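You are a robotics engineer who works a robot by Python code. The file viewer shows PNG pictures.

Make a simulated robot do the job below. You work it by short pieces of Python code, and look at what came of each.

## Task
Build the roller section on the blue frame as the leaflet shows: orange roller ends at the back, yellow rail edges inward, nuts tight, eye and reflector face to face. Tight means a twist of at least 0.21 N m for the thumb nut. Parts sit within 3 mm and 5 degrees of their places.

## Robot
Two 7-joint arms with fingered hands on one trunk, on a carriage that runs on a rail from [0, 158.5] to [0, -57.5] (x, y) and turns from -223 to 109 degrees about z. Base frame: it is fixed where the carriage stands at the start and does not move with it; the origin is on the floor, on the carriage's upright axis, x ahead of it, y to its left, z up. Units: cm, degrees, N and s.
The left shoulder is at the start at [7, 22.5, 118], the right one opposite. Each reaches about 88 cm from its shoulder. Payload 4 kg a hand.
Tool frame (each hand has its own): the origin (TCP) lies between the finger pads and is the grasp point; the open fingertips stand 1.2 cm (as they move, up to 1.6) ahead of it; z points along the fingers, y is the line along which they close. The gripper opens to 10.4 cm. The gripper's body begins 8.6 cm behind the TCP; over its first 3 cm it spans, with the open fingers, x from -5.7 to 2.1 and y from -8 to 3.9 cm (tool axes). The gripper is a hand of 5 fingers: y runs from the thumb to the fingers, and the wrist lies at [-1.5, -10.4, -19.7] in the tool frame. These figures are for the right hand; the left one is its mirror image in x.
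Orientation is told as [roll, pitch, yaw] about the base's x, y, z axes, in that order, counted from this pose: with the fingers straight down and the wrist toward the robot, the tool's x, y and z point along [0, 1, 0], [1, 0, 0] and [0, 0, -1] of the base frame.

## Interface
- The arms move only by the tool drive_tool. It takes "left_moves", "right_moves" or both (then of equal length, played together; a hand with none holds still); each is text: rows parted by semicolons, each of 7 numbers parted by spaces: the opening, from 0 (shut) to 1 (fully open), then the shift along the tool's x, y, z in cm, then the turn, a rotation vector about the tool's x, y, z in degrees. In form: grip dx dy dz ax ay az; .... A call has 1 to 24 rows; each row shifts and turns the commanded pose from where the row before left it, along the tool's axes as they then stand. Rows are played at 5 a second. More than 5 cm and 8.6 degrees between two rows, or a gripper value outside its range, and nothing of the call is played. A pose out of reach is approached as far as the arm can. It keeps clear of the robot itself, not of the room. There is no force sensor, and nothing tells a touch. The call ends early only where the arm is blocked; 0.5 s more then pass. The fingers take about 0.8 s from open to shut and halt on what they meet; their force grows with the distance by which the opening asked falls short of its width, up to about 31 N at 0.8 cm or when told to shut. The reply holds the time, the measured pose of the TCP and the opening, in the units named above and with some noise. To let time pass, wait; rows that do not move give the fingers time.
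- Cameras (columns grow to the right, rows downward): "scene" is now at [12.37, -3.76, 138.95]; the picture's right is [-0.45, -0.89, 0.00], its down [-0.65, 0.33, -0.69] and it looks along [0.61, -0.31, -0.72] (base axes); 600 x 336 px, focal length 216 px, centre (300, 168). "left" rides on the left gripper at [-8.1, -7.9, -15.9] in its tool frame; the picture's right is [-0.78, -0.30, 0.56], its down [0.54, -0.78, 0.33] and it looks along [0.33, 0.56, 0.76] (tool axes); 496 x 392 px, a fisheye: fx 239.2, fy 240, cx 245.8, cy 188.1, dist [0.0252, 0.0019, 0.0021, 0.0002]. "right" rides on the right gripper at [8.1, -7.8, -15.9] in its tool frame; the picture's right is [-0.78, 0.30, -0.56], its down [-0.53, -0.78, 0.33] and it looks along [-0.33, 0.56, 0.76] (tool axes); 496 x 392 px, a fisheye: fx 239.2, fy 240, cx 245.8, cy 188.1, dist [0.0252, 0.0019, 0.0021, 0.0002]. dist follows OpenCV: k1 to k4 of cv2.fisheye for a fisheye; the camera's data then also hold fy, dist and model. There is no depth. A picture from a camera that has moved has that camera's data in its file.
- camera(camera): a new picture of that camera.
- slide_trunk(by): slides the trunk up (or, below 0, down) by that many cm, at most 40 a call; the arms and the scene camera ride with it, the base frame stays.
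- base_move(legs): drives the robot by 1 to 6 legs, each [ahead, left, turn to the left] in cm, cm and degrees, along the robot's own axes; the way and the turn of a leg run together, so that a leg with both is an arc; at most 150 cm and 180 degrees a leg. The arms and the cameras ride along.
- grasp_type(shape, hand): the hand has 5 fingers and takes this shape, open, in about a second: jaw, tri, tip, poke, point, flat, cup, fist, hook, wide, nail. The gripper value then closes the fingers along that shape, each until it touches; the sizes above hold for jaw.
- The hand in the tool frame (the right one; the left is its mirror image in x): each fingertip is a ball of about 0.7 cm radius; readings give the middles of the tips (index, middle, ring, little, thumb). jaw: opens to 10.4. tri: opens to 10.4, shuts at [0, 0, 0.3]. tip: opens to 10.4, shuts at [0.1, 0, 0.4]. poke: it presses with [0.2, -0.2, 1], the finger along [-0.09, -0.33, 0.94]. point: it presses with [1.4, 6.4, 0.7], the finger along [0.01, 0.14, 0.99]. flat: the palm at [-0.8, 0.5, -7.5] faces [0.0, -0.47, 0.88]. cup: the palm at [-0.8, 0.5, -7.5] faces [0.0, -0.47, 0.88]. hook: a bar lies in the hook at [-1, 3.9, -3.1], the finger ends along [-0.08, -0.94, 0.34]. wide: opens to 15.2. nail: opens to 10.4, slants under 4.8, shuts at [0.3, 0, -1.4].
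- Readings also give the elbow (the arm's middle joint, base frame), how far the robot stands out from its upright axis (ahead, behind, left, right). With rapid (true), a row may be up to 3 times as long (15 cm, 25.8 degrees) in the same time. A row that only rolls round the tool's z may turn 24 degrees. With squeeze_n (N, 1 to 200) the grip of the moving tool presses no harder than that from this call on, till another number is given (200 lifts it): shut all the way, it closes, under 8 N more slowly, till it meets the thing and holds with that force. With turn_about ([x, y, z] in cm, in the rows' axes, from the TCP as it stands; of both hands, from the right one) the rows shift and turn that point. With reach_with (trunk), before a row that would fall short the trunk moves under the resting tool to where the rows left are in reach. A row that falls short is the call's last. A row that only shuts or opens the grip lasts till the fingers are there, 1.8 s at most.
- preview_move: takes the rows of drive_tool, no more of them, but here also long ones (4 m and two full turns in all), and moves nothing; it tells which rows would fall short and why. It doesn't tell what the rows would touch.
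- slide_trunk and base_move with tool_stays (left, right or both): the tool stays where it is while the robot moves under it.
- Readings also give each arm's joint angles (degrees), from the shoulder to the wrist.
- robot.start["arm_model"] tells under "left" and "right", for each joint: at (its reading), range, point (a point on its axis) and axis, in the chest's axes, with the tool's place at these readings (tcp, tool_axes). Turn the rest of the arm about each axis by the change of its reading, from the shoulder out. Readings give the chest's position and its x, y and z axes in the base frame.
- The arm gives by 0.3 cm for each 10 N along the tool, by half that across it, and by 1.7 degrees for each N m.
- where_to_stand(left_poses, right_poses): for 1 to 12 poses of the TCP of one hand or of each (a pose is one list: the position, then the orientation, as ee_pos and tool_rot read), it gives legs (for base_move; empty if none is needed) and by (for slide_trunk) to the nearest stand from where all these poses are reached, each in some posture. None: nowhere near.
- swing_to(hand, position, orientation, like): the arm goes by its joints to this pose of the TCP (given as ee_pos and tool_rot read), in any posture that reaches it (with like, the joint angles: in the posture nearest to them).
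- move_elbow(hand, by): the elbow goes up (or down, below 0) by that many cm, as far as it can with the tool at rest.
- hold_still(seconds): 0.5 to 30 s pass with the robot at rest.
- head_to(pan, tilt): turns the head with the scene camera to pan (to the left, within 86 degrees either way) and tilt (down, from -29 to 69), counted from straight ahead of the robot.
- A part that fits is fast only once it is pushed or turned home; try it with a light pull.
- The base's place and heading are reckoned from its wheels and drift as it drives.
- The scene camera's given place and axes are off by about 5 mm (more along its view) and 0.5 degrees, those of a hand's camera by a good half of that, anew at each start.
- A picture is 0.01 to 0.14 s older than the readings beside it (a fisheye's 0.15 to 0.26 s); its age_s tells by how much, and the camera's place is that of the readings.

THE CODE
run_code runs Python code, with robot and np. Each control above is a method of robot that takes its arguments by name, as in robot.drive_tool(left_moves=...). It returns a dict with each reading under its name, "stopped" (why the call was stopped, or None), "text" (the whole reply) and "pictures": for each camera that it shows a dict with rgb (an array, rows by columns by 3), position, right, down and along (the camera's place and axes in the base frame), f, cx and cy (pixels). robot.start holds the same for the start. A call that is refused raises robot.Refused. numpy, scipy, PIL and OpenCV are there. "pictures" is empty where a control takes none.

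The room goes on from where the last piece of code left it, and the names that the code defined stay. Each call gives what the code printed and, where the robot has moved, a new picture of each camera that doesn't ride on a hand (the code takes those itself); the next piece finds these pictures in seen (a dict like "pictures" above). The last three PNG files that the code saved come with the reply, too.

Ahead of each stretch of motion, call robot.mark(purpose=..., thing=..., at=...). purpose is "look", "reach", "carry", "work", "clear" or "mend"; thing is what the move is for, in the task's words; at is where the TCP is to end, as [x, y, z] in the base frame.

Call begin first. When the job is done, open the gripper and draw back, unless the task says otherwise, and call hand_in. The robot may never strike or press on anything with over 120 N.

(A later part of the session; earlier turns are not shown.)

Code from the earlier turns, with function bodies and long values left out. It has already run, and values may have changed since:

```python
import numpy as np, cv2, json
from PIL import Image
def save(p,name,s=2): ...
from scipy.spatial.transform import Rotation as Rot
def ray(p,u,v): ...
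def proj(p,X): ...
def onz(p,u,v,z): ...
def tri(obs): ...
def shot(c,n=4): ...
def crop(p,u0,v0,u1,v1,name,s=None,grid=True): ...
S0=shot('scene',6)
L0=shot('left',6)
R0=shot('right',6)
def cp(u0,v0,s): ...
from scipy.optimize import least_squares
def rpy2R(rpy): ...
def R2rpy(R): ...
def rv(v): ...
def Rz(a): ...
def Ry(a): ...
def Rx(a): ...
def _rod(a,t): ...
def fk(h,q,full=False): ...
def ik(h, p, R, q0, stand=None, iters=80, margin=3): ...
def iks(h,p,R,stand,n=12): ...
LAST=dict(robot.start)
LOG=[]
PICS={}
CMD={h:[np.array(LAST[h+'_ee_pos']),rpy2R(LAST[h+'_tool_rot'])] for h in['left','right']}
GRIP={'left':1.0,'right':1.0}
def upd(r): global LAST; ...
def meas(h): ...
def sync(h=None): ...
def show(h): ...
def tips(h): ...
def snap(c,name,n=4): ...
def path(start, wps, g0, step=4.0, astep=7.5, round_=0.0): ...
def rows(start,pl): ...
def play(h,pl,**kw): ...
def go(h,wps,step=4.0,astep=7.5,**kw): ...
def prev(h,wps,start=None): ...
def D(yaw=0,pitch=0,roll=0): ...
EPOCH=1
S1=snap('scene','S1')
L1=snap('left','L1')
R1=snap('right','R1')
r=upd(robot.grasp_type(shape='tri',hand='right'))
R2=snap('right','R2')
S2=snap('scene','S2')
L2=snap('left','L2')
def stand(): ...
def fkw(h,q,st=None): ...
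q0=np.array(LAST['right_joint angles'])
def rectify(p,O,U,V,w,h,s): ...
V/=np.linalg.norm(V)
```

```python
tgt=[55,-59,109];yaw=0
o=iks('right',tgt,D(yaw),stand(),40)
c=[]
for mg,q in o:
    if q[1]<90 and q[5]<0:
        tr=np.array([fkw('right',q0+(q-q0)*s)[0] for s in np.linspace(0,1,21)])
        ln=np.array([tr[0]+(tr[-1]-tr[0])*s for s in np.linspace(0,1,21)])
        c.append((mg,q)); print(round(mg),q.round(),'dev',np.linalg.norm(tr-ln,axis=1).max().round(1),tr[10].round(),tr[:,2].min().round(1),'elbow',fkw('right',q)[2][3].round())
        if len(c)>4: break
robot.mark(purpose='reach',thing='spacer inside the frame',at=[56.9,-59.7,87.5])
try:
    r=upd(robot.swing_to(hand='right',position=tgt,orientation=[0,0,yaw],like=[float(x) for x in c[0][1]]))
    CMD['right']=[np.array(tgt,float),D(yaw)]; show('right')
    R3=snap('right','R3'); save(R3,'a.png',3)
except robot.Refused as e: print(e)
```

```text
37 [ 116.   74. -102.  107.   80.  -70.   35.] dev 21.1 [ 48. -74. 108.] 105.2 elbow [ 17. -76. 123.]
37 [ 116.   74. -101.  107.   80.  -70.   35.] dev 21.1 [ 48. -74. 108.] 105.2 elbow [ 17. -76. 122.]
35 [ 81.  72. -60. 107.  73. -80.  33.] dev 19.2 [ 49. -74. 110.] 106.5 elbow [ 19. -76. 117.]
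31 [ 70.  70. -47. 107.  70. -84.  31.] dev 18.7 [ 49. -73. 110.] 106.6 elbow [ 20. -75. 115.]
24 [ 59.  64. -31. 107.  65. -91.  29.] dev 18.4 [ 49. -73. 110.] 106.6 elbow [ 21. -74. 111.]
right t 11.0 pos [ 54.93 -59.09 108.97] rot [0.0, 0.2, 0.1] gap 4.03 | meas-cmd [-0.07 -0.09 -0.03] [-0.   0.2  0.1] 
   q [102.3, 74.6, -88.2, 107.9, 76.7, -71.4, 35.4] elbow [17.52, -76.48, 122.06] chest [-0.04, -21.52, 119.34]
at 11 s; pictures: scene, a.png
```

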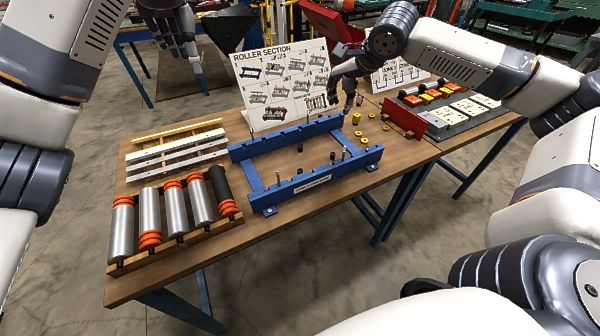

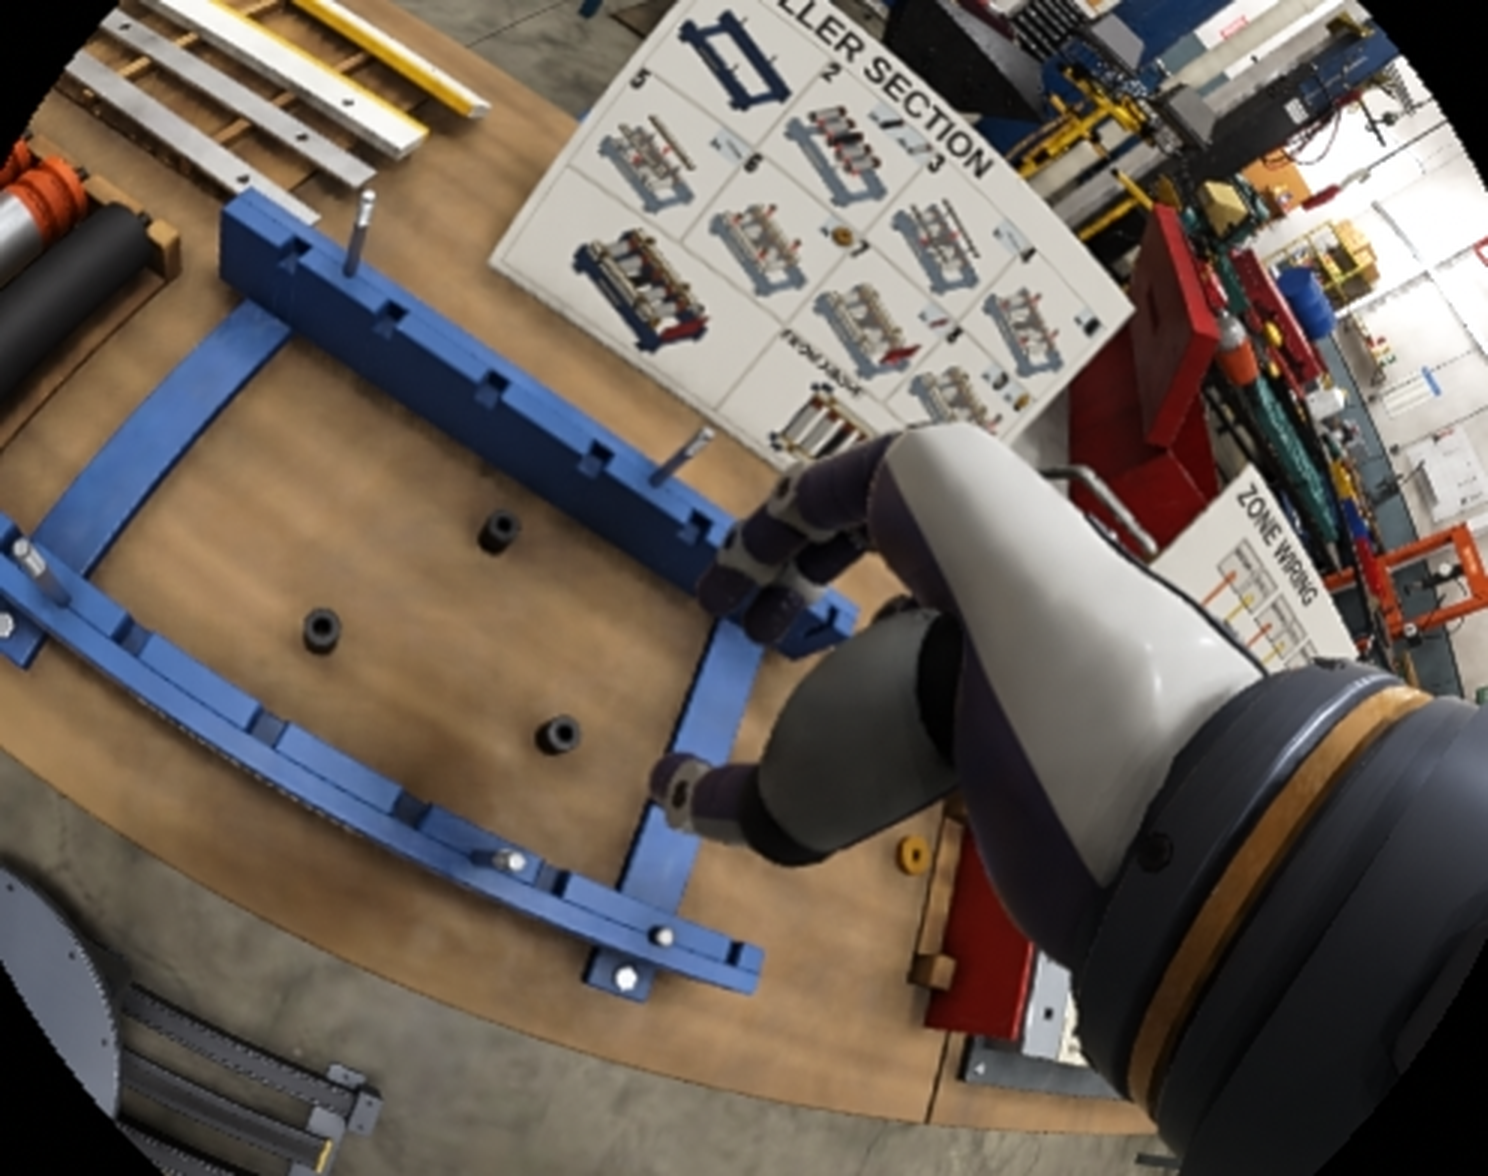

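```python
OBS={}  # (pic,name)->(u,v,sigma)
def gray(p): return cv2.cvtColor(p['rgb'],cv2.COLOR_RGB2GRAY).astype(np.float32)
def blob(p,u,v,r,sign,it=4):
    g=gray(p)
    for _ in range(it):
        n=int(np.ceil(r*1.6))+1; xs=np.arange(-n*4,n*4+1)/4
        X,Y=np.meshgrid(xs,xs); I=cv2.remap(g,(X+u).astype(np.float32),(Y+v).astype(np.float32),cv2.INTER_CUBIC,borderMode=cv2.BORDER_REPLICATE)*sign
        m=np.hypot(X,Y)<=r
        hi=I[m].max(); lo=np.percentile(I[m],25); w=np.clip(I-(lo+0.4*(hi-lo)),0,None)*m
        u+= (w*X).sum()/w.sum(); v+=(w*Y).sum()/w.sum()
    return u,v
def add(pic,s,d,u0=0,v0=0,sig=0.5):
    p=PICS[pic]
    for k,val in d.items():
        u=u0+val[0]/s-.5; v=v0+val[1]/s-.5; sg=sig
        if len(val)>2:
            u2,v2=blob(p,u,v,abs(val[2]),np.sign(val[2]))
            if np.hypot(u2-u,v2-v)<1.5: u,v,sg=u2,v2,0.25
            else: print('blob far',pic,k)
        OBS[(pic,k)]=(u,v,sg)
add('R2',3,dict(sp3=(354,719),sp1=(539,660),sp2=(551,861),footL=(67,640,5),footR=(558,1089,5),pinF=(598,1069,4),sFLb=(124,648),sFLt=(101,615),sFRt=(472,986),sBLt=(467,336),sBLb=(443,393),sBRb=(689,650),
 n1=(776,929,-4),n2=(736,979,-4),n3=(921,929,-3),n4=(865,1032,-3),h1L=(231,101,-3),h1R=(366,265,-3.5),h2L=(288,82,-3),h2R=(430,233,-3),h3L=(337,62,-3),h3R=(479,205,-3),lTL=(869,116),lBL=(585,390),lTR=(1196,543)))
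add('R3',3,dict(sp3=(322,627),sp1=(502,526),sp2=(564,733),footR=(626,979,5),pinF=(664,936,4),sFLt=(23,548),sFLb=(60,598),sFRt=(514,861),sBLt=(368,196),sBLb=(350,271),sBRt=(707,434),sBRb=(656,481),
 n4=(914,856,-3),h1R=(243,178,-3),h2L=(125,27,-3),h2R=(302,137,-3),h3R=(348,102,-3),lBL=(489,263),lTR=(1134,303)))
add('R1',2,dict(sp1=(289,209),sp2=(307,291),sp3=(206,238),footL=(67,231,3.5),footR=(324,408,3.5),pinF=(334,359,3),n1=(431,333,-3),n2=(414,356,-3),n4=(498,395,-3),sFRt=(265,283),sFLt=(100,168),sBRt=(371,163),lBL=(296,113),lTR=(618,120)),sig=.6)
add('R0',5,dict(sBLt=(583,98),sBLb=(542,175),sFLt=(315,408),sFLb=(290,485),sFRt=(777,714),sBRt=(927,355),sBRb=(866,407),footL=(158,525,3.5),footR=(834,940,3.5),pinF=(890,851,3),sp1=(700,448),sp2=(769,664),sp3=(526,538),n1=(1021,734,-3),n2=(993,793,-3),h1R=(373,50,-2.5)),70,60)
add('R0',6,dict(lBL=(66,495),lTL=(420,50),lTR=(972,562)),190,10)
add('L0',4,dict(sBLt=(814,182),sBLb=(804,253),footL=(998,739,3.5),h1L=(245,545,-3),h1R=(552,356,-3),h2L=(206,473,-3),h2R=(491,282,-3),h3L=(170,409,-3),h3R=(442,221,-3),lBL=(690,130)),240,70)
add('L1',2,dict(sp1=(865,355),sp2=(971,377),sp3=(881,468),sp4=(889,191),footL=(799,625,3.5),sBLt=(709,358),sBRt=(886,232),sFLt=(840,588),h1R=(609,417,-3),h2R=(583,377,-3),h3R=(564,344,-3),lBL=(697,293),lTL=(555,92)),sig=.6)
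add('S0',6,dict(sBLt=(228,218),sBLb=(226,302),sFLt=(454,437),sFLb=(440,527),sFRt=(787,315),sBRb=(509,215),footL=(378,663,3),footR=(895,443,2.5),pinF=(880,346,2.5),sp1=(468,339),sp2=(661,379),sp3=(499,463),n1=(777,277),n2=(818,314),n3=(829,185),n4=(925,252)),270,70)
add('S0',6,dict(h1L=(256,359,-2.5),h1R=(599,263,-2.5),h2L=(237,308,-2.5),h2R=(563,213,-2.5),h3L=(217,255,-2.5),h3R=(534,165,-2.5)),170,90)
add('S0',11,dict(lBL=(335,1058),lTL=(133,233),lTR=(1048,72)),270,20)
add('S1',3,dict(footL=(807,622,3),footR=(1121,490,3),pinF=(1104,437,2.5),n1=(1078,390),n2=(1097,411),n3=(1118,338),n4=(1162,375),sFLt=(831,504),sFRt=(1037,429),sp2=(1001,452),sp3=(900,501),sp1=(901,430),lTL=(685,149),lTR=(975,100),lBL=(762,388),h1L=(439,511,-2.5),h2L=(436,479,-2.5),h3L=(433,450,-2.5),h1R=(641,454,-2.5)))
MOUNT={c:np.zeros(6) for c in['left','right','scene']}; EP={}; PN={}; LM={}
def corr(p,mount=None,ep=None,pn=None):
    m=MOUNT[p['cam']] if mount is None else mount
    e=EP.get(p['epoch'],np.zeros(3)) if ep is None else ep
    Rc=np.stack([p['right'],p['down'],p['along']],1); U,_,Vt=np.linalg.svd(Rc); Rc=U@Vt
    pos=np.array(p['position'])+Rc@m[:3]; Rc=Rc@rv(m[3:])
    if pn is not None: pos=pos+pn[:3]; Rc=rv(pn[3:])@Rc
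    c=np.array([0,p['read']['chest position'][1],0]); B=Rz(e[2])
    pos=B@(pos-c)+c+[e[0],e[1],0]; Rc=B@Rc
    q=dict(p); q.update(position=pos,right=Rc[:,0],down=Rc[:,1],along=Rc[:,2]); return q
def C(name): return corr(PICS[name],pn=PN.get(name))
REF=1
def BA(verbose=True):
    from collections import Counter
    cnt=Counter(k for _,k in OBS); names=[k for k in cnt if cnt[k]>=2]; pics=sorted({p for p,k in OBS if k in names})
    eps=sorted({PICS[p]['epoch'] for p in pics}-{REF}); cams=['left','right','scene']
    for k in names:
        if k not in LM: LM[k]=tri([(C(p),*OBS[(p,kk)][:2]) for p,kk in OBS if kk==k])[0]
    x0=np.r_[np.concatenate([MOUNT[c] for c in cams]),np.concatenate([EP.get(e,np.zeros(3)) for e in eps]),np.concatenate([PN.get(p,np.zeros(6)) for p in pics]),np.concatenate([LM[k] for k in names])]
    by={p:[k for k in names if (p,k) in OBS] for p in pics}
    idx={p:[names.index(k) for k in by[p]] for p in pics}; ob={p:np.array([OBS[(p,k)] for k in by[p]]) for p in pics}
    def un(x):
        M=dict(zip(cams,x[:18].reshape(3,6))); i=18; E=dict(zip(eps,x[i:i+3*len(eps)].reshape(-1,3))); E[REF]=np.zeros(3); i+=3*len(eps)
        N=dict(zip(pics,x[i:i+6*len(pics)].reshape(-1,6))); i+=6*len(pics); return M,E,N,x[i:].reshape(-1,3)
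    def f(x):
        M,E,N,X=un(x); r=[]
        for p in pics:
            q=corr(PICS[p],M[PICS[p]['cam']],E[PICS[p]['epoch']],N[p]); e=((proj(q,X[idx[p]])-ob[p][:,:2])/ob[p][:,2:]).ravel()
            r.append(np.sign(e)*np.sqrt(2*4*(np.sqrt(1+e*e/4)-1)))
            r.append(N[p]/[.05,.05,.05,.08,.08,.08])
        for c in cams: r.append(M[c]/([.5,.5,.8,.5,.5,.5] if c=='scene' else [.3,.3,.4,.3,.3,.3]))
        for e in eps: r.append(E[e]/[.2,.6,.3])
        return np.concatenate(r)
    s=least_squares(f,x0,method='lm'); M,E,N,X=un(s.x)
    MOUNT.update(M);EP.update(E);PN.update(N);LM.update(dict(zip(names,X)))
    sd=np.sqrt(np.diag(np.linalg.inv(s.jac.T@s.jac))); sM,sE,sN,sX=un(sd)
    if verbose:
        print('cost',2*s.cost,len(s.fun)-len(x0))
        for c in cams: print(c,M[c].round(2),sM[c].round(2))
        for e in eps: print('ep',e,E[e].round(2),sE[e].round(2))
        for k,a,b in zip(names,X,sX): print(k,a.round(2),b.round(2),cnt[k])
        for p in pics:
            e=proj(C(p),X[idx[p]])-ob[p][:,:2]
            print(p,'rms',np.sqrt((e**2).mean()).round(2),N[p].round(2),[(k,ee.round(1).tolist()) for k,ee in zip(by[p],e) if np.linalg.norm(ee)>1])
BA()
```

```text
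blob far L1 h1R
blob far S0 h1L
blob far S0 h1R
blob far S0 h2L
blob far S0 h2R
blob far S0 h3L
blob far S0 h3R
blob far S1 h1L
blob far S1 h2L
blob far S1 h3L
blob far S1 h1R
cost 139.55265950096498 208
left [-0.12  0.07  0.44 -0.2  -0.13  0.17] [0.21 0.21 0.25 0.18 0.18 0.17]
right [ 0.27 -0.02  0.11 -0.05 -0.07  0.29] [0.2  0.19 0.24 0.14 0.15 0.14]
scene [-0.47 -0.29  0.42 -0.3  -0.25  0.46] [0.22 0.25 0.26 0.18 0.16 0.16]
ep 0 [ 0.04 -0.11  0.04] [0.09 0.12 0.08]
sp3 [ 56.87 -46.89  87.64] [0.24 0.21 0.32] 7
sp1 [ 67.45 -52.34  87.77] [0.27 0.23 0.35] 7
sp2 [ 58.63 -60.9   87.57] [0.25 0.24 0.33] 7
footL [ 47.47 -32.34  86.79] [0.22 0.2  0.3 ] 7
footR [ 47.49 -70.03  86.78] [0.24 0.24 0.3 ] 6
pinF [ 50.02 -67.89  93.59] [0.24 0.23 0.28] 6
sFLb [ 49.9  -36.85  92.84] [0.22 0.2  0.32] 4
sFLt [ 50.1  -36.9   98.48] [0.21 0.19 0.28] 7
sFRt [ 50.01 -58.28  98.55] [0.22 0.21 0.29] 6
sBLt [ 72.67 -36.81  98.53] [0.25 0.21 0.3 ] 6
sBLb [ 72.63 -36.82  92.69] [0.26 0.21 0.32] 5
sBRb [ 72.62 -58.29  92.76] [0.34 0.25 0.4 ] 4
n1 [ 64.91 -77.54  86.46] [0.28 0.27 0.33] 5
n2 [ 60.19 -76.8   86.52] [0.27 0.26 0.32] 5
n3 [ 72.69 -90.84  86.28] [0.39 0.52 0.52] 3
n4 [ 62.55 -89.93  86.4 ] [0.3  0.3  0.34] 5
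h1L [78.91 -1.75 87.53] [0.29 0.26 0.36] 4
h1R [ 78.29 -23.25  87.37] [0.27 0.22 0.33] 7
h2L [84.65 -1.59 87.39] [0.3  0.27 0.36] 5
h2R [ 84.63 -23.09  87.38] [0.29 0.23 0.33] 5
h3L [89.72 -1.57 88.17] [0.33 0.28 0.37] 4
h3R [ 89.8  -23.02  88.05] [0.31 0.24 0.34] 5
lTL [101.29 -40.52 111.39] [0.47 0.25 0.33] 5
lBL [ 86.46 -40.77  85.53] [0.33 0.24 0.36] 8
lTR [101.71 -82.   111.35] [0.57 0.39 0.35] 6
sBRt [ 72.94 -58.4   98.05] [0.31 0.24 0.35] 4
L0 rms 0.2 [ 0.01  0.    0.    0.02 -0.03  0.  ] []
L1 rms 0.58 [-0.01  0.   -0.01 -0.01  0.04  0.  ] [('h1R', [-2.1, 0.2]), ('lBL', [-0.6, 1.2])]
R0 rms 0.25 [ 0.   -0.02  0.01 -0.09 -0.02  0.01] []
R1 rms 0.42 [ 0.01  0.   -0.01 -0.   -0.04  0.  ] [('sBRt', [1.6, -1.2])]
R2 rms 0.29 [-0.02  0.04  0.01 -0.14  0.22 -0.05] [('sFLt', [-0.4, -1.1])]
R3 rms 0.38 [-0.01 -0.04 -0.01  0.18 -0.19  0.02] [('sFLb', [0.4, 1.0]), ('lTR', [0.5, 1.2])]
S0 rms 0.19 [-0.01  0.01  0.01 -0.02  0.   -0.02] []
S1 rms 0.2 [ 0.02 -0.01 -0.01  0.03 -0.    0.01] []
at 11 s; pictures: none, as the robot has not moved
```

```python
def ortho(p,x0,x1,y0,y1,z,s,name=None,marks=(),step=None):
    # image up = +x, left = +y
    im=rectify(p,[x1,y1,z],[0,-1,0],[-1,0,0],y1-y0,x1-x0,s).copy()
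    st=step or (5 if (y1-y0)>30 else 1)
    for x in np.arange(np.ceil(x0/st)*st,x1,st):
        r=int(round((x1-x)*s)); cv2.line(im,(0,r),(10,r),(0,255,0),1); cv2.putText(im,'%g'%x,(12,r+4),0,.45,(0,255,0),1)
        for y in np.arange(np.ceil(y0/st)*st,y1,st): cv2.circle(im,(int(round((y1-y)*s)),r),1,(0,255,0),-1)
    for y in np.arange(np.ceil(y0/st)*st,y1,st):
        c=int(round((y1-y)*s)); cv2.line(im,(c,0),(c,10),(0,255,0),1); cv2.putText(im,'%g'%y,(c-14,24),0,.45,(0,255,0),1)
    for m in marks: cv2.drawMarker(im,(int(round((y1-m[1])*s)),int(round((x1-m[0])*s))),(255,0,255),cv2.MARKER_CROSS,10,1)
    if name: Image.fromarray(im).save(name)
    return im
ortho(C('R3'),38,80,-100,-25,85.5,20,'a.png'); ortho(C('R3'),42,80,-80,-25,92.75,28,'b.png'); ortho(C('R2'),42,80,-80,-25,92.75,28,'c.png');
```

```text
at 11 s; pictures: a.png, b.png, c.png
```

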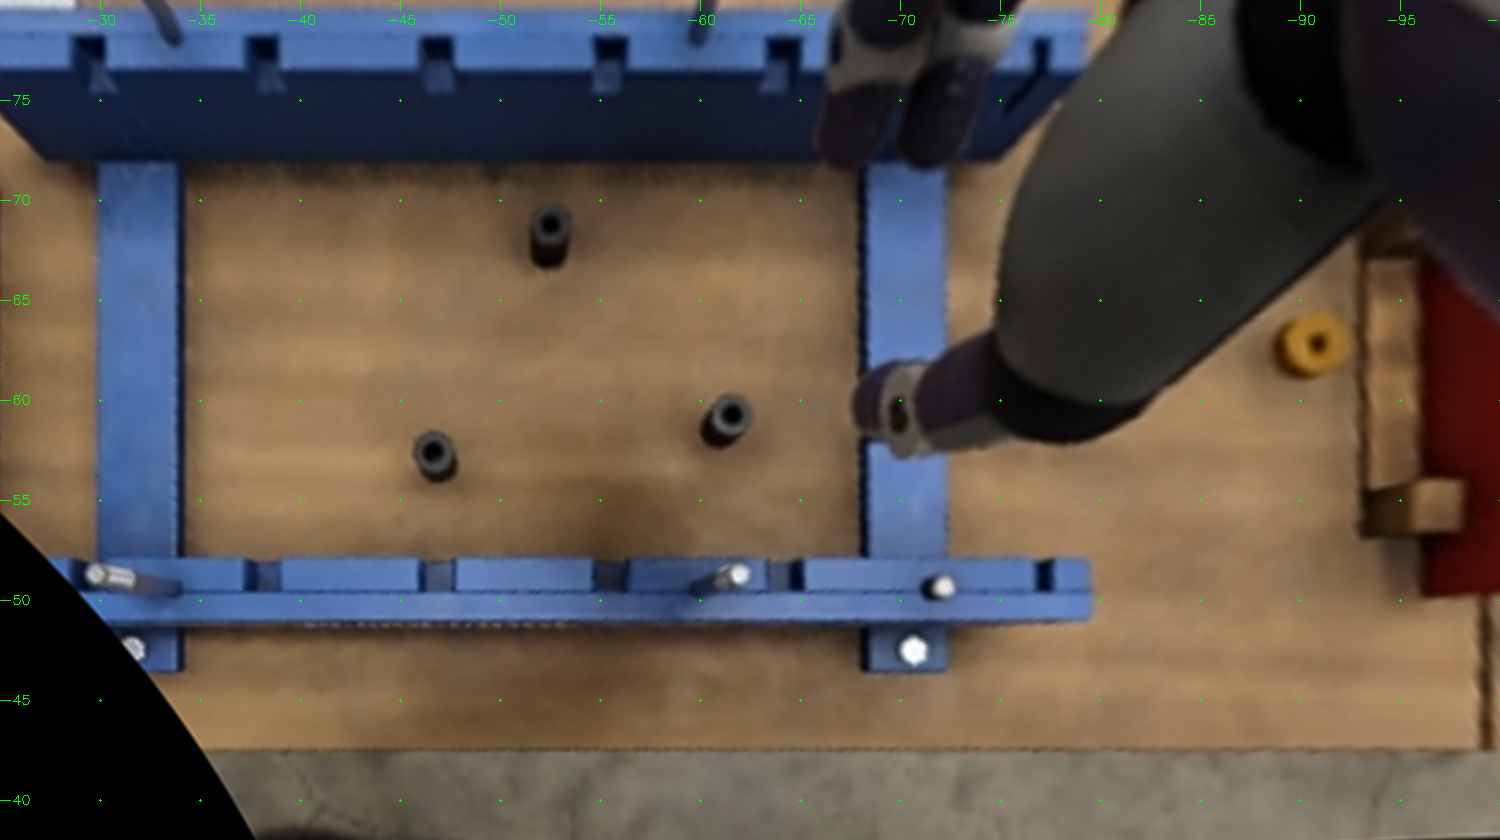

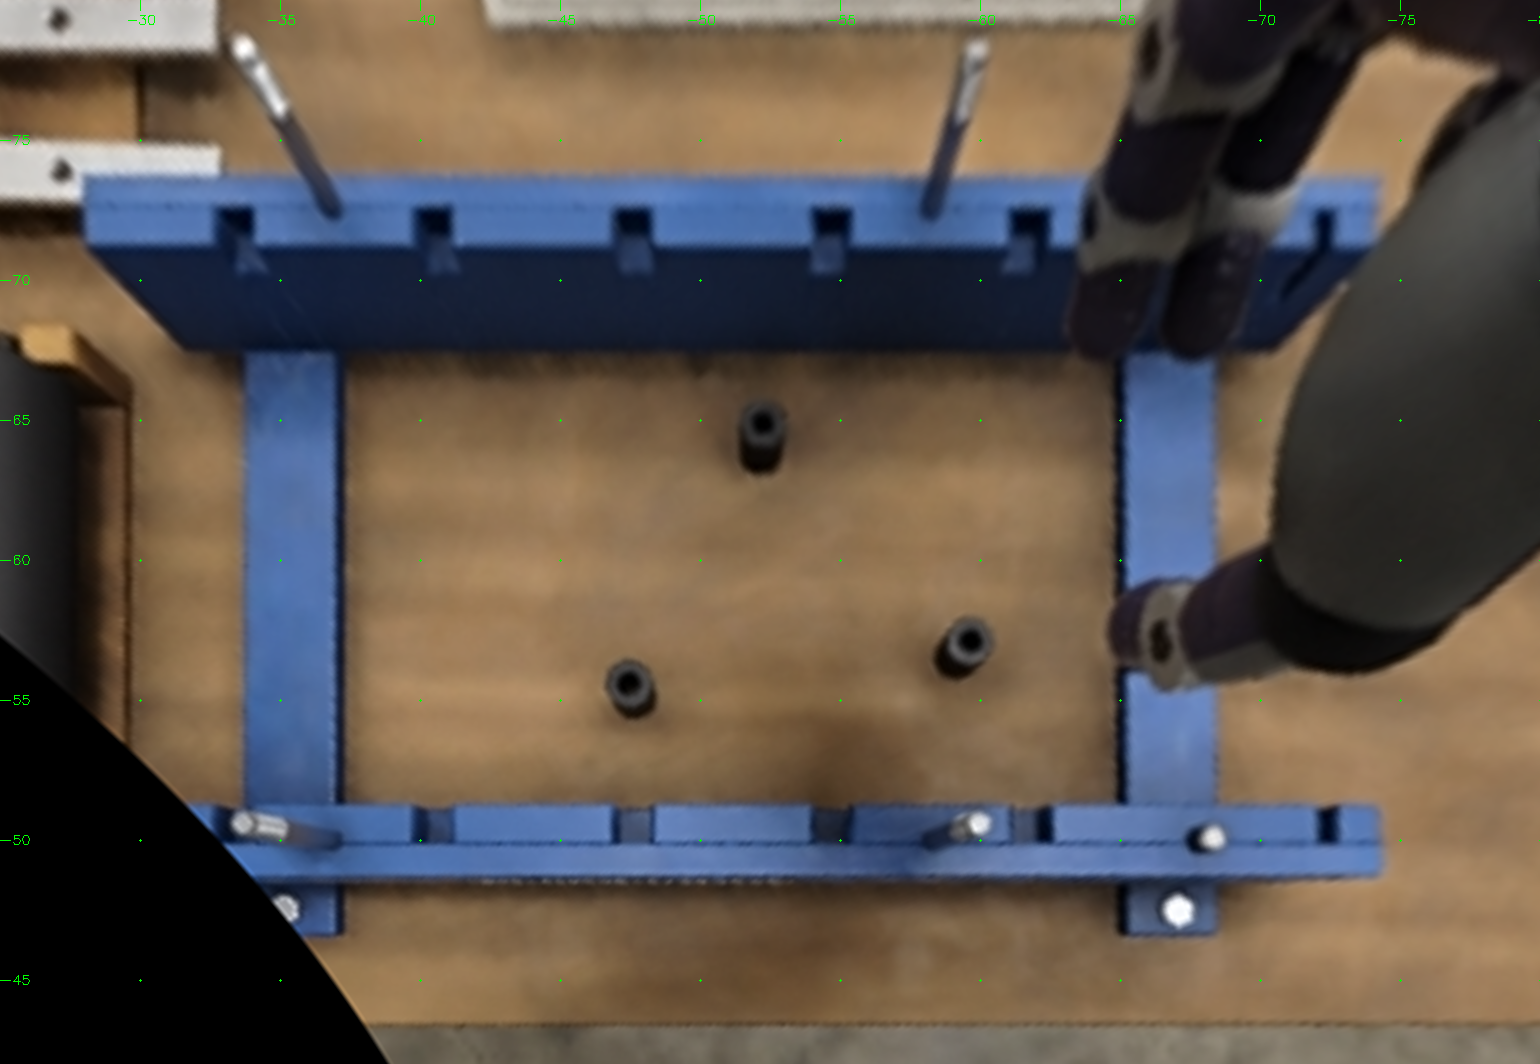

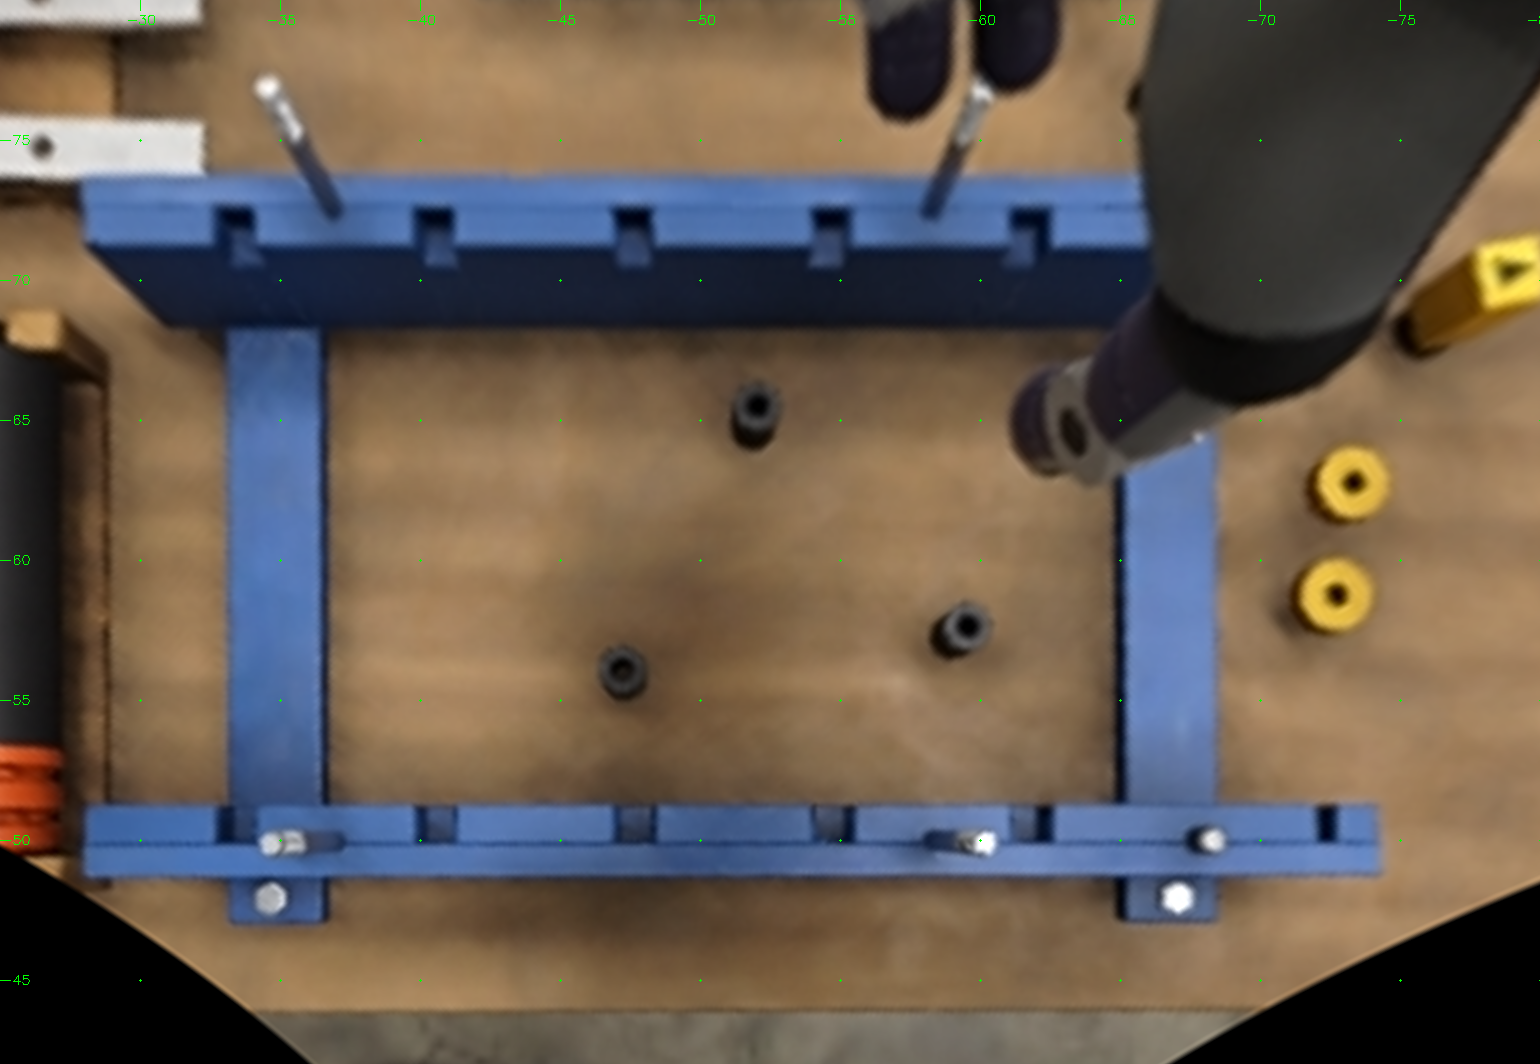

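```python
def toolcam(name):
    p=C(name); h=p['cam']; P_=PICS[name]; tp=np.array(P_['read'][h+'_ee_pos']); R=rpy2R(P_['read'][h+'_tool_rot'])
    q=corr(P_,ep=np.zeros(3)); q.update(position=R.T@(q['position']-tp),right=R.T@q['right'],down=R.T@q['down'],along=R.T@q['along']); return q
tc=toolcam('R2'); print(tc['position'],tc['along'])
print('tips px*3',(proj(tc,np.array(PICS['R2']['read']['right_fingertips']))*3+1.5).round())
def onx(p,u,v,x):
    d=ray(p,u,v); o=p['position']; return o+d*(x-o[0])/d[0]
for n,(u,v),x in[('PIP pin',(785,490),1.9),('DIP pin',(728,540),1.7),('PIP out',(778,475),1.3),('DIP out',(725,528),1.1),('MCP out',(895,432),1.5),('thumbIP pin',(677,805),0.9),('thumb IP out',(680,850),0.1),('thumb mcp out',(800,868),0.2)]:
    print(n,onx(tc,u/3-.5,v/3-.5,x).round(1))
crop(S2,290,0,400,100,'a.png')
prev('right',[([58.6,-60.9,97],D(50),0.35),([58.6,-60.9,87.2],D(50),0.35),([58.6,-60.9,100],D(50),0.35),([52,-87,97],D(0),0.35),([52,-87,87.2],D(0),0.35)])
prev('right',[([67.45,-52.3,102],D(-75),0.35),([67.45,-52.3,87.2],D(-75),0.35)])
```

```text
[  7.70181061  -7.67500638 -15.94201213] [-0.33170728  0.55685637  0.76149935]
tips px*3 [[715. 604.]
 [762. 633.]
 [929. 720.]
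 [987. 746.]
 [679. 796.]]
PIP pin [ 1.9  4.  -3.7]
DIP pin [ 1.7  3.9 -0.8]
PIP out [ 1.3  6.3 -1.6]
DIP out [1.1 5.9 1.3]
MCP out [ 1.5  4.1 -7.1]
thumbIP pin [ 0.9 -3.7 -1.8]
thumb IP out [ 0.1 -4.4 -1.1]
thumb mcp out [ 0.2 -4.9 -5.8]
every row is in reach
right fingertips at the last pose, as now bent (base frame): [[54.8, -86.2, 86.8], [54.8, -87.9, 86.8], [51.3, -89.5, 92.7], [51.2, -90.6, 93.4], [49.2, -87.0, 86.9]]
every row is in reach
right fingertips at the last pose, as now bent (base frame): [[68.9, -54.8, 86.8], [67.3, -55.2, 86.8], [64.9, -52.3, 92.7], [63.8, -52.5, 93.4], [66.7, -49.6, 86.9]]
at 11 s; pictures: scene, a.png
```

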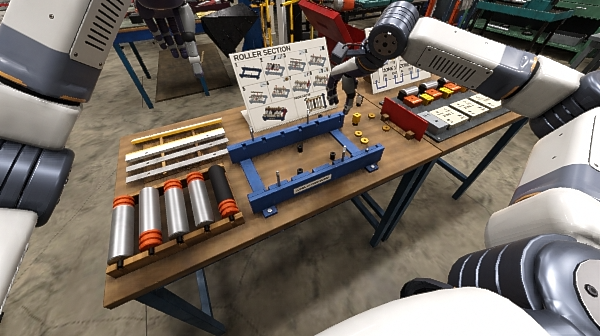

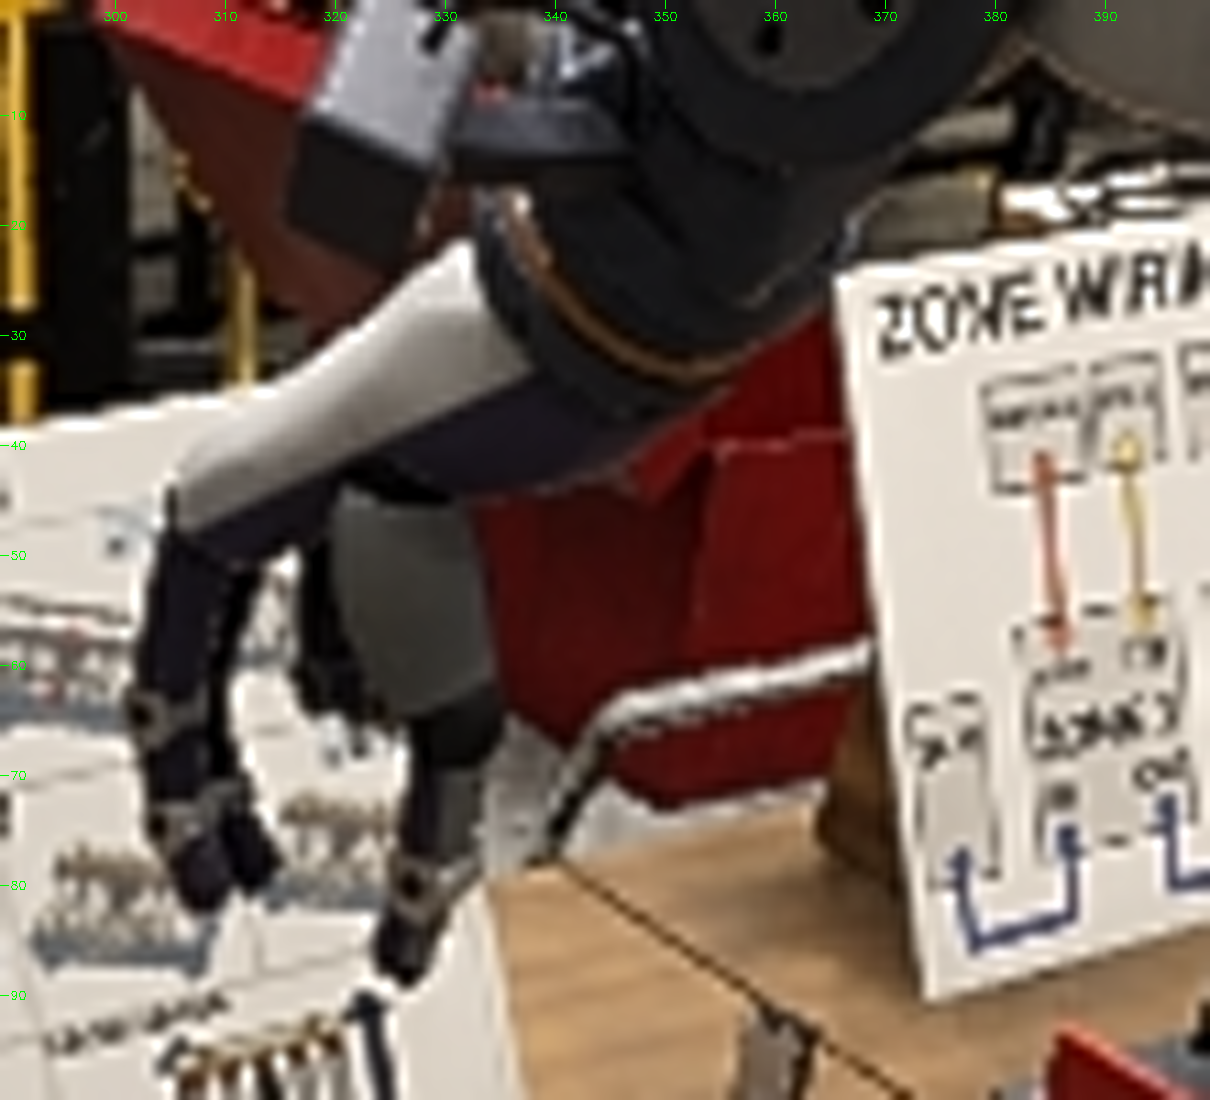

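```python
robot.mark(purpose='reach',thing='spacer inside the frame',at=[58.6,-60.9,87.2])
go('right',[([58.6,-60.9,94],D(50),0.38)]); show('right'); print(LAST['right_fingertips'])
R4=snap('right','R4')
def overlay(name,fn,s=3,pts=None,box=None):
    p=C(name); u0,v0,u1,v1=box or (0,0,p['rgb'].shape[1],p['rgb'].shape[0])
    im=cv2.resize(p['rgb'][v0:v1,u0:u1],None,fx=s,fy=s,interpolation=cv2.INTER_CUBIC)
    for k,X in (LM if pts is None else pts).items():
        X=np.asarray(X,float)
        uv=(proj(p,X)-[u0,v0]+.5)*s-.5
        if X.ndim==2: cv2.polylines(im,[np.round(uv*16).astype(np.int32)],False,(0,255,0),1,cv2.LINE_AA,4); continue
        u,v=uv
        if 0<u<im.shape[1] and 0<v<im.shape[0]:
            cv2.drawMarker(im,(int(round(u)),int(round(v))),(255,0,255),cv2.MARKER_CROSS,9,1); cv2.putText(im,k,(int(u)+8,int(v)-8),0,.45,(0,255,0),1)
    Image.fromarray(im).save(fn)
overlay('R4','a.png')
```

```text
right t 12.9 pos [ 58.55 -60.73  93.79] rot [-0.2, 0.0, 49.9] gap 4.0 | meas-cmd [-0.05  0.17 -0.21] [-0.13 -0.15 -0.1 ] 
   q [84.2, 68.1, -90.4, 81.3, 114.5, -55.5, -46.1] elbow [21.6, -74.86, 117.02] chest [-0.01, -21.54, 118.43]
[[0.77, 2.7, 0.41], [-0.91, 2.73, 0.38], [-2.4, -0.61, -5.52], [-3.61, -0.8, -6.15], [0.01, -2.81, 0.34]]
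at 13 s; pictures: scene, a.png
```

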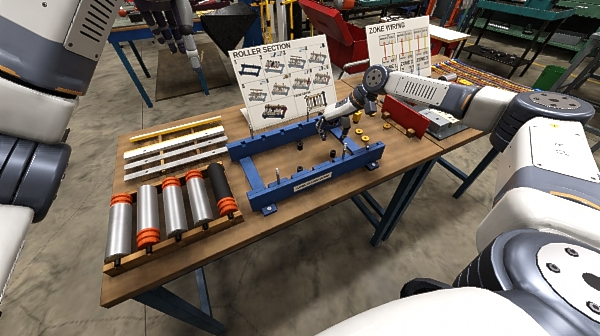

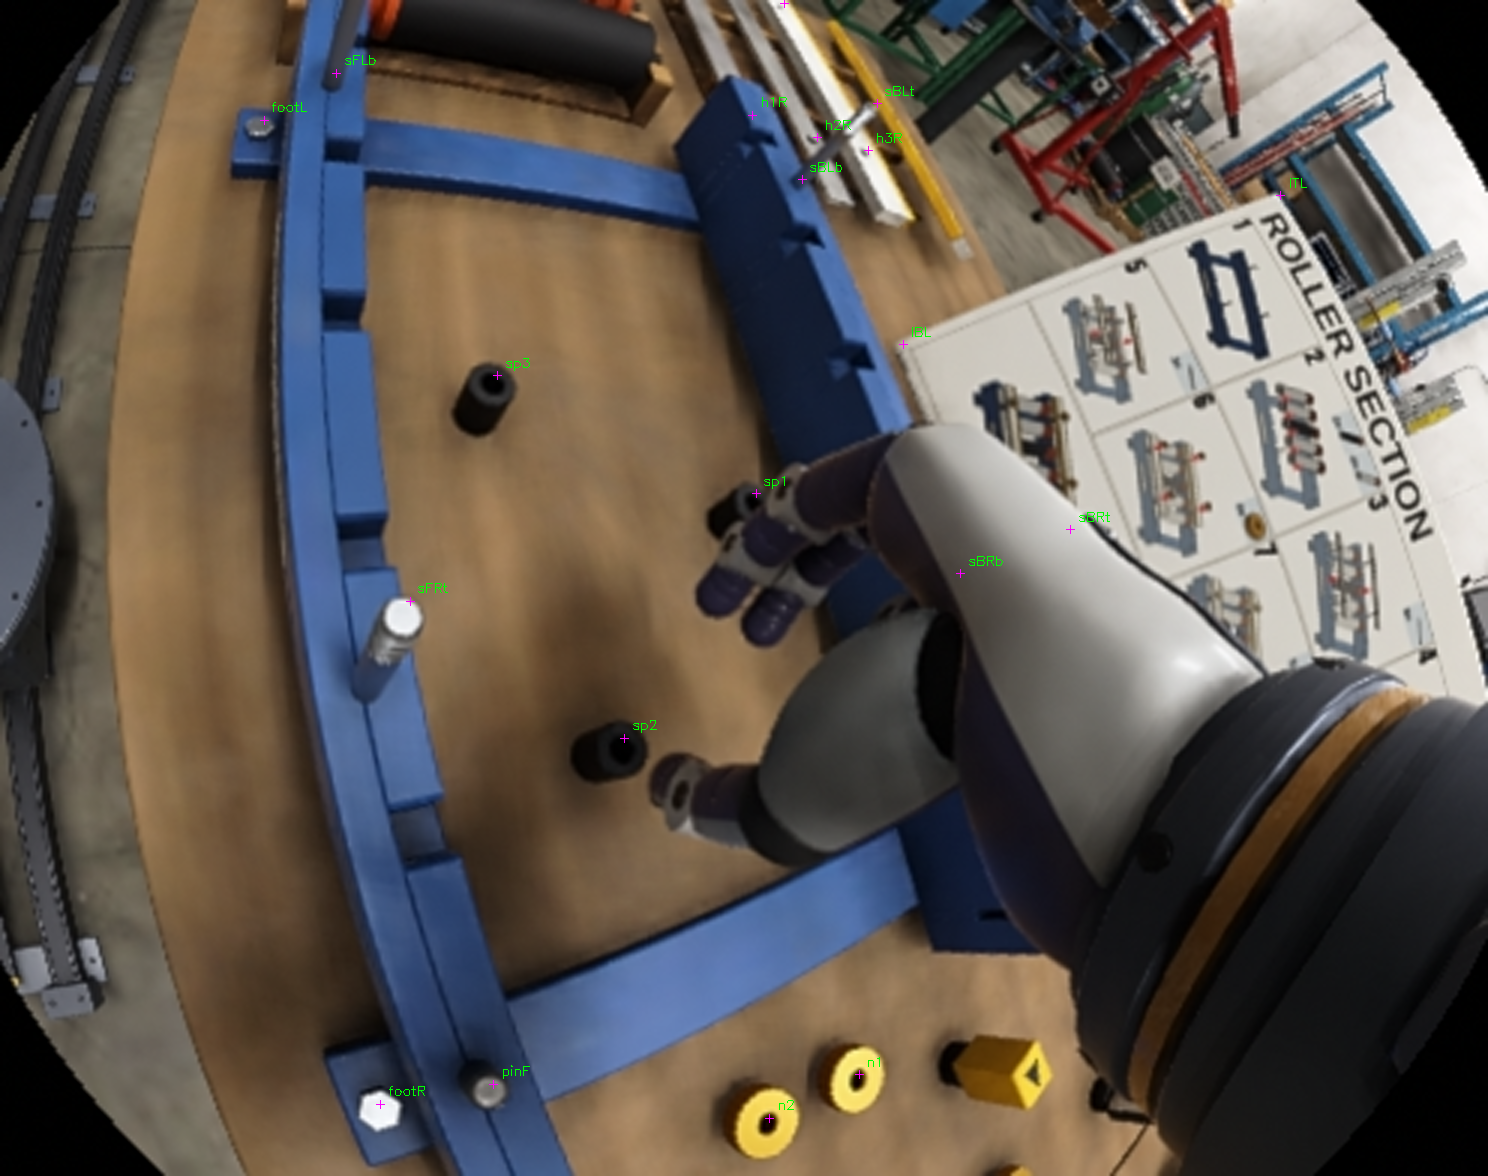

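```python
print(R4['position'],R4['along'],R4['age_s'])
for i in range(2):
    upd(robot.hold_still(seconds=0.5)); show('right')
    p=robot.camera(camera='right')['pictures']['right']; print(p['position'],p['along'],p['age_s'])
R4b=snap('right','R4b')
a=gray(R4)[20:380,60:220];b=gray(R4b)[20:380,60:220]; print(cv2.phaseCorrelate(a,b))
add('R4b',3,dict(sp3=(491,384),sp2=(622,749),footL=(259,127),footR=(380,1111,9),pinF=(486,1091),sFRt=(402,617),n1=(858,1081,-5),n2=(767,1125,-5),sBLt=(868,109),lTL=(1279,195),lBL=(899,347),sFLb=(331,84)))
BA()
```

```text
[ 47.31 -61.38 109.69] [ 0.6164  0.2078 -0.7595] 0.199
right t 13.4 pos [ 58.52 -60.7   93.83] rot [0.0, -0.1, 50.0] gap 4.0 | meas-cmd [-0.08  0.2  -0.17] [ 0.08 -0.06  0.  ] 
   q [84.2, 68.1, -90.3, 81.3, 114.5, -55.6, -46.0] elbow [21.6, -74.86, 117.02] chest [0.0, -21.54, 118.43]
[ 47.42 -61.38 109.84] [ 0.6148  0.2112 -0.7599] 0.21
right t 13.9 pos [ 58.55 -60.7   93.82] rot [0.0, -0.1, 50.0] gap 4.0 | meas-cmd [-0.05  0.2  -0.18] [ 0.08 -0.06  0.  ] 
   q [84.2, 68.1, -90.3, 81.2, 114.5, -55.6, -46.1] elbow [21.6, -74.86, 117.02] chest [-0.01, -21.54, 118.43]
[ 47.44 -61.38 109.82] [ 0.6149  0.211  -0.7599] 0.221
((0.21257222578778112, -0.21828322634721076), 0.9710122278001574)
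cost 161.44513993543652 232
left [-0.07 -0.01  0.42 -0.13 -0.13  0.09] [0.18 0.18 0.22 0.17 0.17 0.15]
right [0.38 0.06 0.14 0.02 0.07 0.28] [0.15 0.12 0.21 0.12 0.11 0.13]
scene [-0.35 -0.18  0.47 -0.14 -0.26  0.44] [0.19 0.24 0.22 0.16 0.15 0.14]
ep 0 [ 0.01 -0.08  0.05] [0.09 0.11 0.07]
sp3 [ 56.97 -47.08  87.57] [0.11 0.11 0.27] 8
sp1 [ 67.59 -52.53  87.74] [0.16 0.12 0.32] 7
sp2 [ 58.83 -61.18  87.44] [0.12 0.11 0.29] 8
footL [ 47.56 -32.5   86.71] [0.11 0.11 0.26] 8
footR [ 47.63 -70.28  86.71] [0.11 0.12 0.27] 7
pinF [ 50.12 -68.1   93.56] [0.11 0.11 0.27] 7
sFLb [ 50.   -37.    92.68] [0.11 0.11 0.26] 5
sFLt [ 50.18 -37.06  98.41] [0.11 0.1  0.26] 7
sFRt [ 50.13 -58.5   98.48] [0.1  0.1  0.26] 7
sBLt [ 72.79 -36.93  98.46] [0.13 0.11 0.26] 7
sBLb [ 72.76 -36.97  92.67] [0.16 0.12 0.29] 5
sBRb [ 72.77 -58.48  92.77] [0.25 0.15 0.38] 4
n1 [ 65.07 -77.8   86.48] [0.16 0.15 0.3 ] 6
n2 [ 60.33 -77.06  86.52] [0.14 0.15 0.29] 6
n3 [ 72.9  -91.13  86.3 ] [0.29 0.46 0.51] 3
n4 [ 62.72 -90.22  86.4 ] [0.17 0.19 0.32] 5
h1L [79.05 -1.84 87.46] [0.2  0.18 0.31] 4
h1R [ 78.44 -23.38  87.34] [0.16 0.13 0.29] 7
h2L [84.8  -1.67 87.33] [0.21 0.19 0.31] 5
h2R [ 84.78 -23.22  87.35] [0.18 0.14 0.3 ] 5
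h3L [89.87 -1.66 88.13] [0.23 0.2  0.32] 4
h3R [ 89.95 -23.15  88.04] [0.2  0.15 0.3 ] 5
lTL [101.12 -40.61 111.6 ] [0.27 0.16 0.28] 6
lBL [ 86.54 -40.89  85.61] [0.19 0.14 0.3 ] 9
lTR [101.89 -82.2  111.49] [0.51 0.32 0.33] 6
sBRt [ 73.08 -58.58  98.07] [0.22 0.14 0.33] 4
L0 rms 0.23 [ 0.02  0.   -0.    0.02 -0.04 -0.01] []
L1 rms 0.6 [-0.01  0.   -0.   -0.01  0.04  0.01] [('h1R', [-2.2, 0.2]), ('lBL', [-0.6, 1.3])]
R0 rms 0.25 [-0.   -0.01  0.   -0.09  0.    0.03] []
R1 rms 0.43 [ 0.   -0.   -0.   -0.02 -0.02  0.02] [('sBRt', [1.6, -1.2])]
R2 rms 0.31 [-0.03  0.05  0.01 -0.18  0.24 -0.  ] [('sFLt', [-0.4, -1.1])]
R3 rms 0.38 [ 0.01 -0.04 -0.03  0.18 -0.2   0.07] [('sFLb', [0.6, 1.1]), ('lTR', [0.5, 1.2])]
R4b rms 0.33 [ 0.01  0.    0.02  0.08 -0.01 -0.13] [('sBLt', [1.3, 0.0])]
S0 rms 0.2 [-0.01  0.01  0.01 -0.01  0.   -0.02] []
S1 rms 0.19 [ 0.02 -0.01 -0.01  0.02 -0.01  0.02] []
at 14 s; pictures: scene
```

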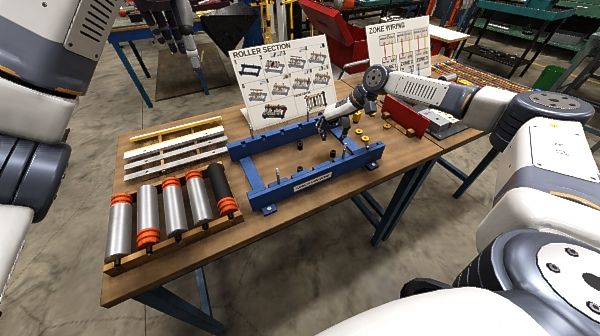

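```python
def off(h):
    p,R=meas(h); return p-CMD[h][0]
def grip(h,g,**kw):
    r=upd(robot.drive_tool(**{h+'_moves':'%.4f 0 0 0 0 0 0'%g},**kw)); GRIP[h]=g; return r
o=off('right')
go('right',[(np.array([58.8,-61.2,90])-o,D(50),0.38),(np.array([58.8,-61.2,87.1])-o,D(50),0.38,1.5)]); show('right')
R5=snap('right','R5')
grip('right',0,squeeze_n=10); show('right'); print(LAST['right_fingertips'])
R6=snap('right','R6')
overlay('R5','a.png',6,box=(150,150,330,310)); overlay('R6','b.png',6,box=(150,150,330,310))
```

```text
right t 15.2 pos [ 58.96 -61.44  87.  ] rot [0.0, -0.1, 50.0] gap 4.0 | meas-cmd [ 0.11 -0.04 -0.28] [ 0.08 -0.06  0.  ] 
   q [75.5, 65.4, -89.5, 75.7, 117.1, -50.0, -53.6] elbow [22.53, -74.24, 114.26] chest [-0.03, -21.54, 118.43]
right t 16.7 pos [ 58.97 -61.45  87.01] rot [0.0, -0.1, 50.0] gap 1.02 | meas-cmd [ 0.12 -0.05 -0.27] [ 0.08 -0.06  0.  ] 
   q [75.6, 65.4, -89.5, 75.7, 117.1, -50.0, -53.5] elbow [22.53, -74.24, 114.26] chest [0.0, -21.54, 118.43]
[[0.88, 1.29, 0.48], [-0.92, 0.64, 0.35], [-2.4, -0.61, -5.52], [-3.61, -0.8, -6.15], [0.05, -1.68, 0.27]]
at 17 s; pictures: scene, a.png, b.png
```

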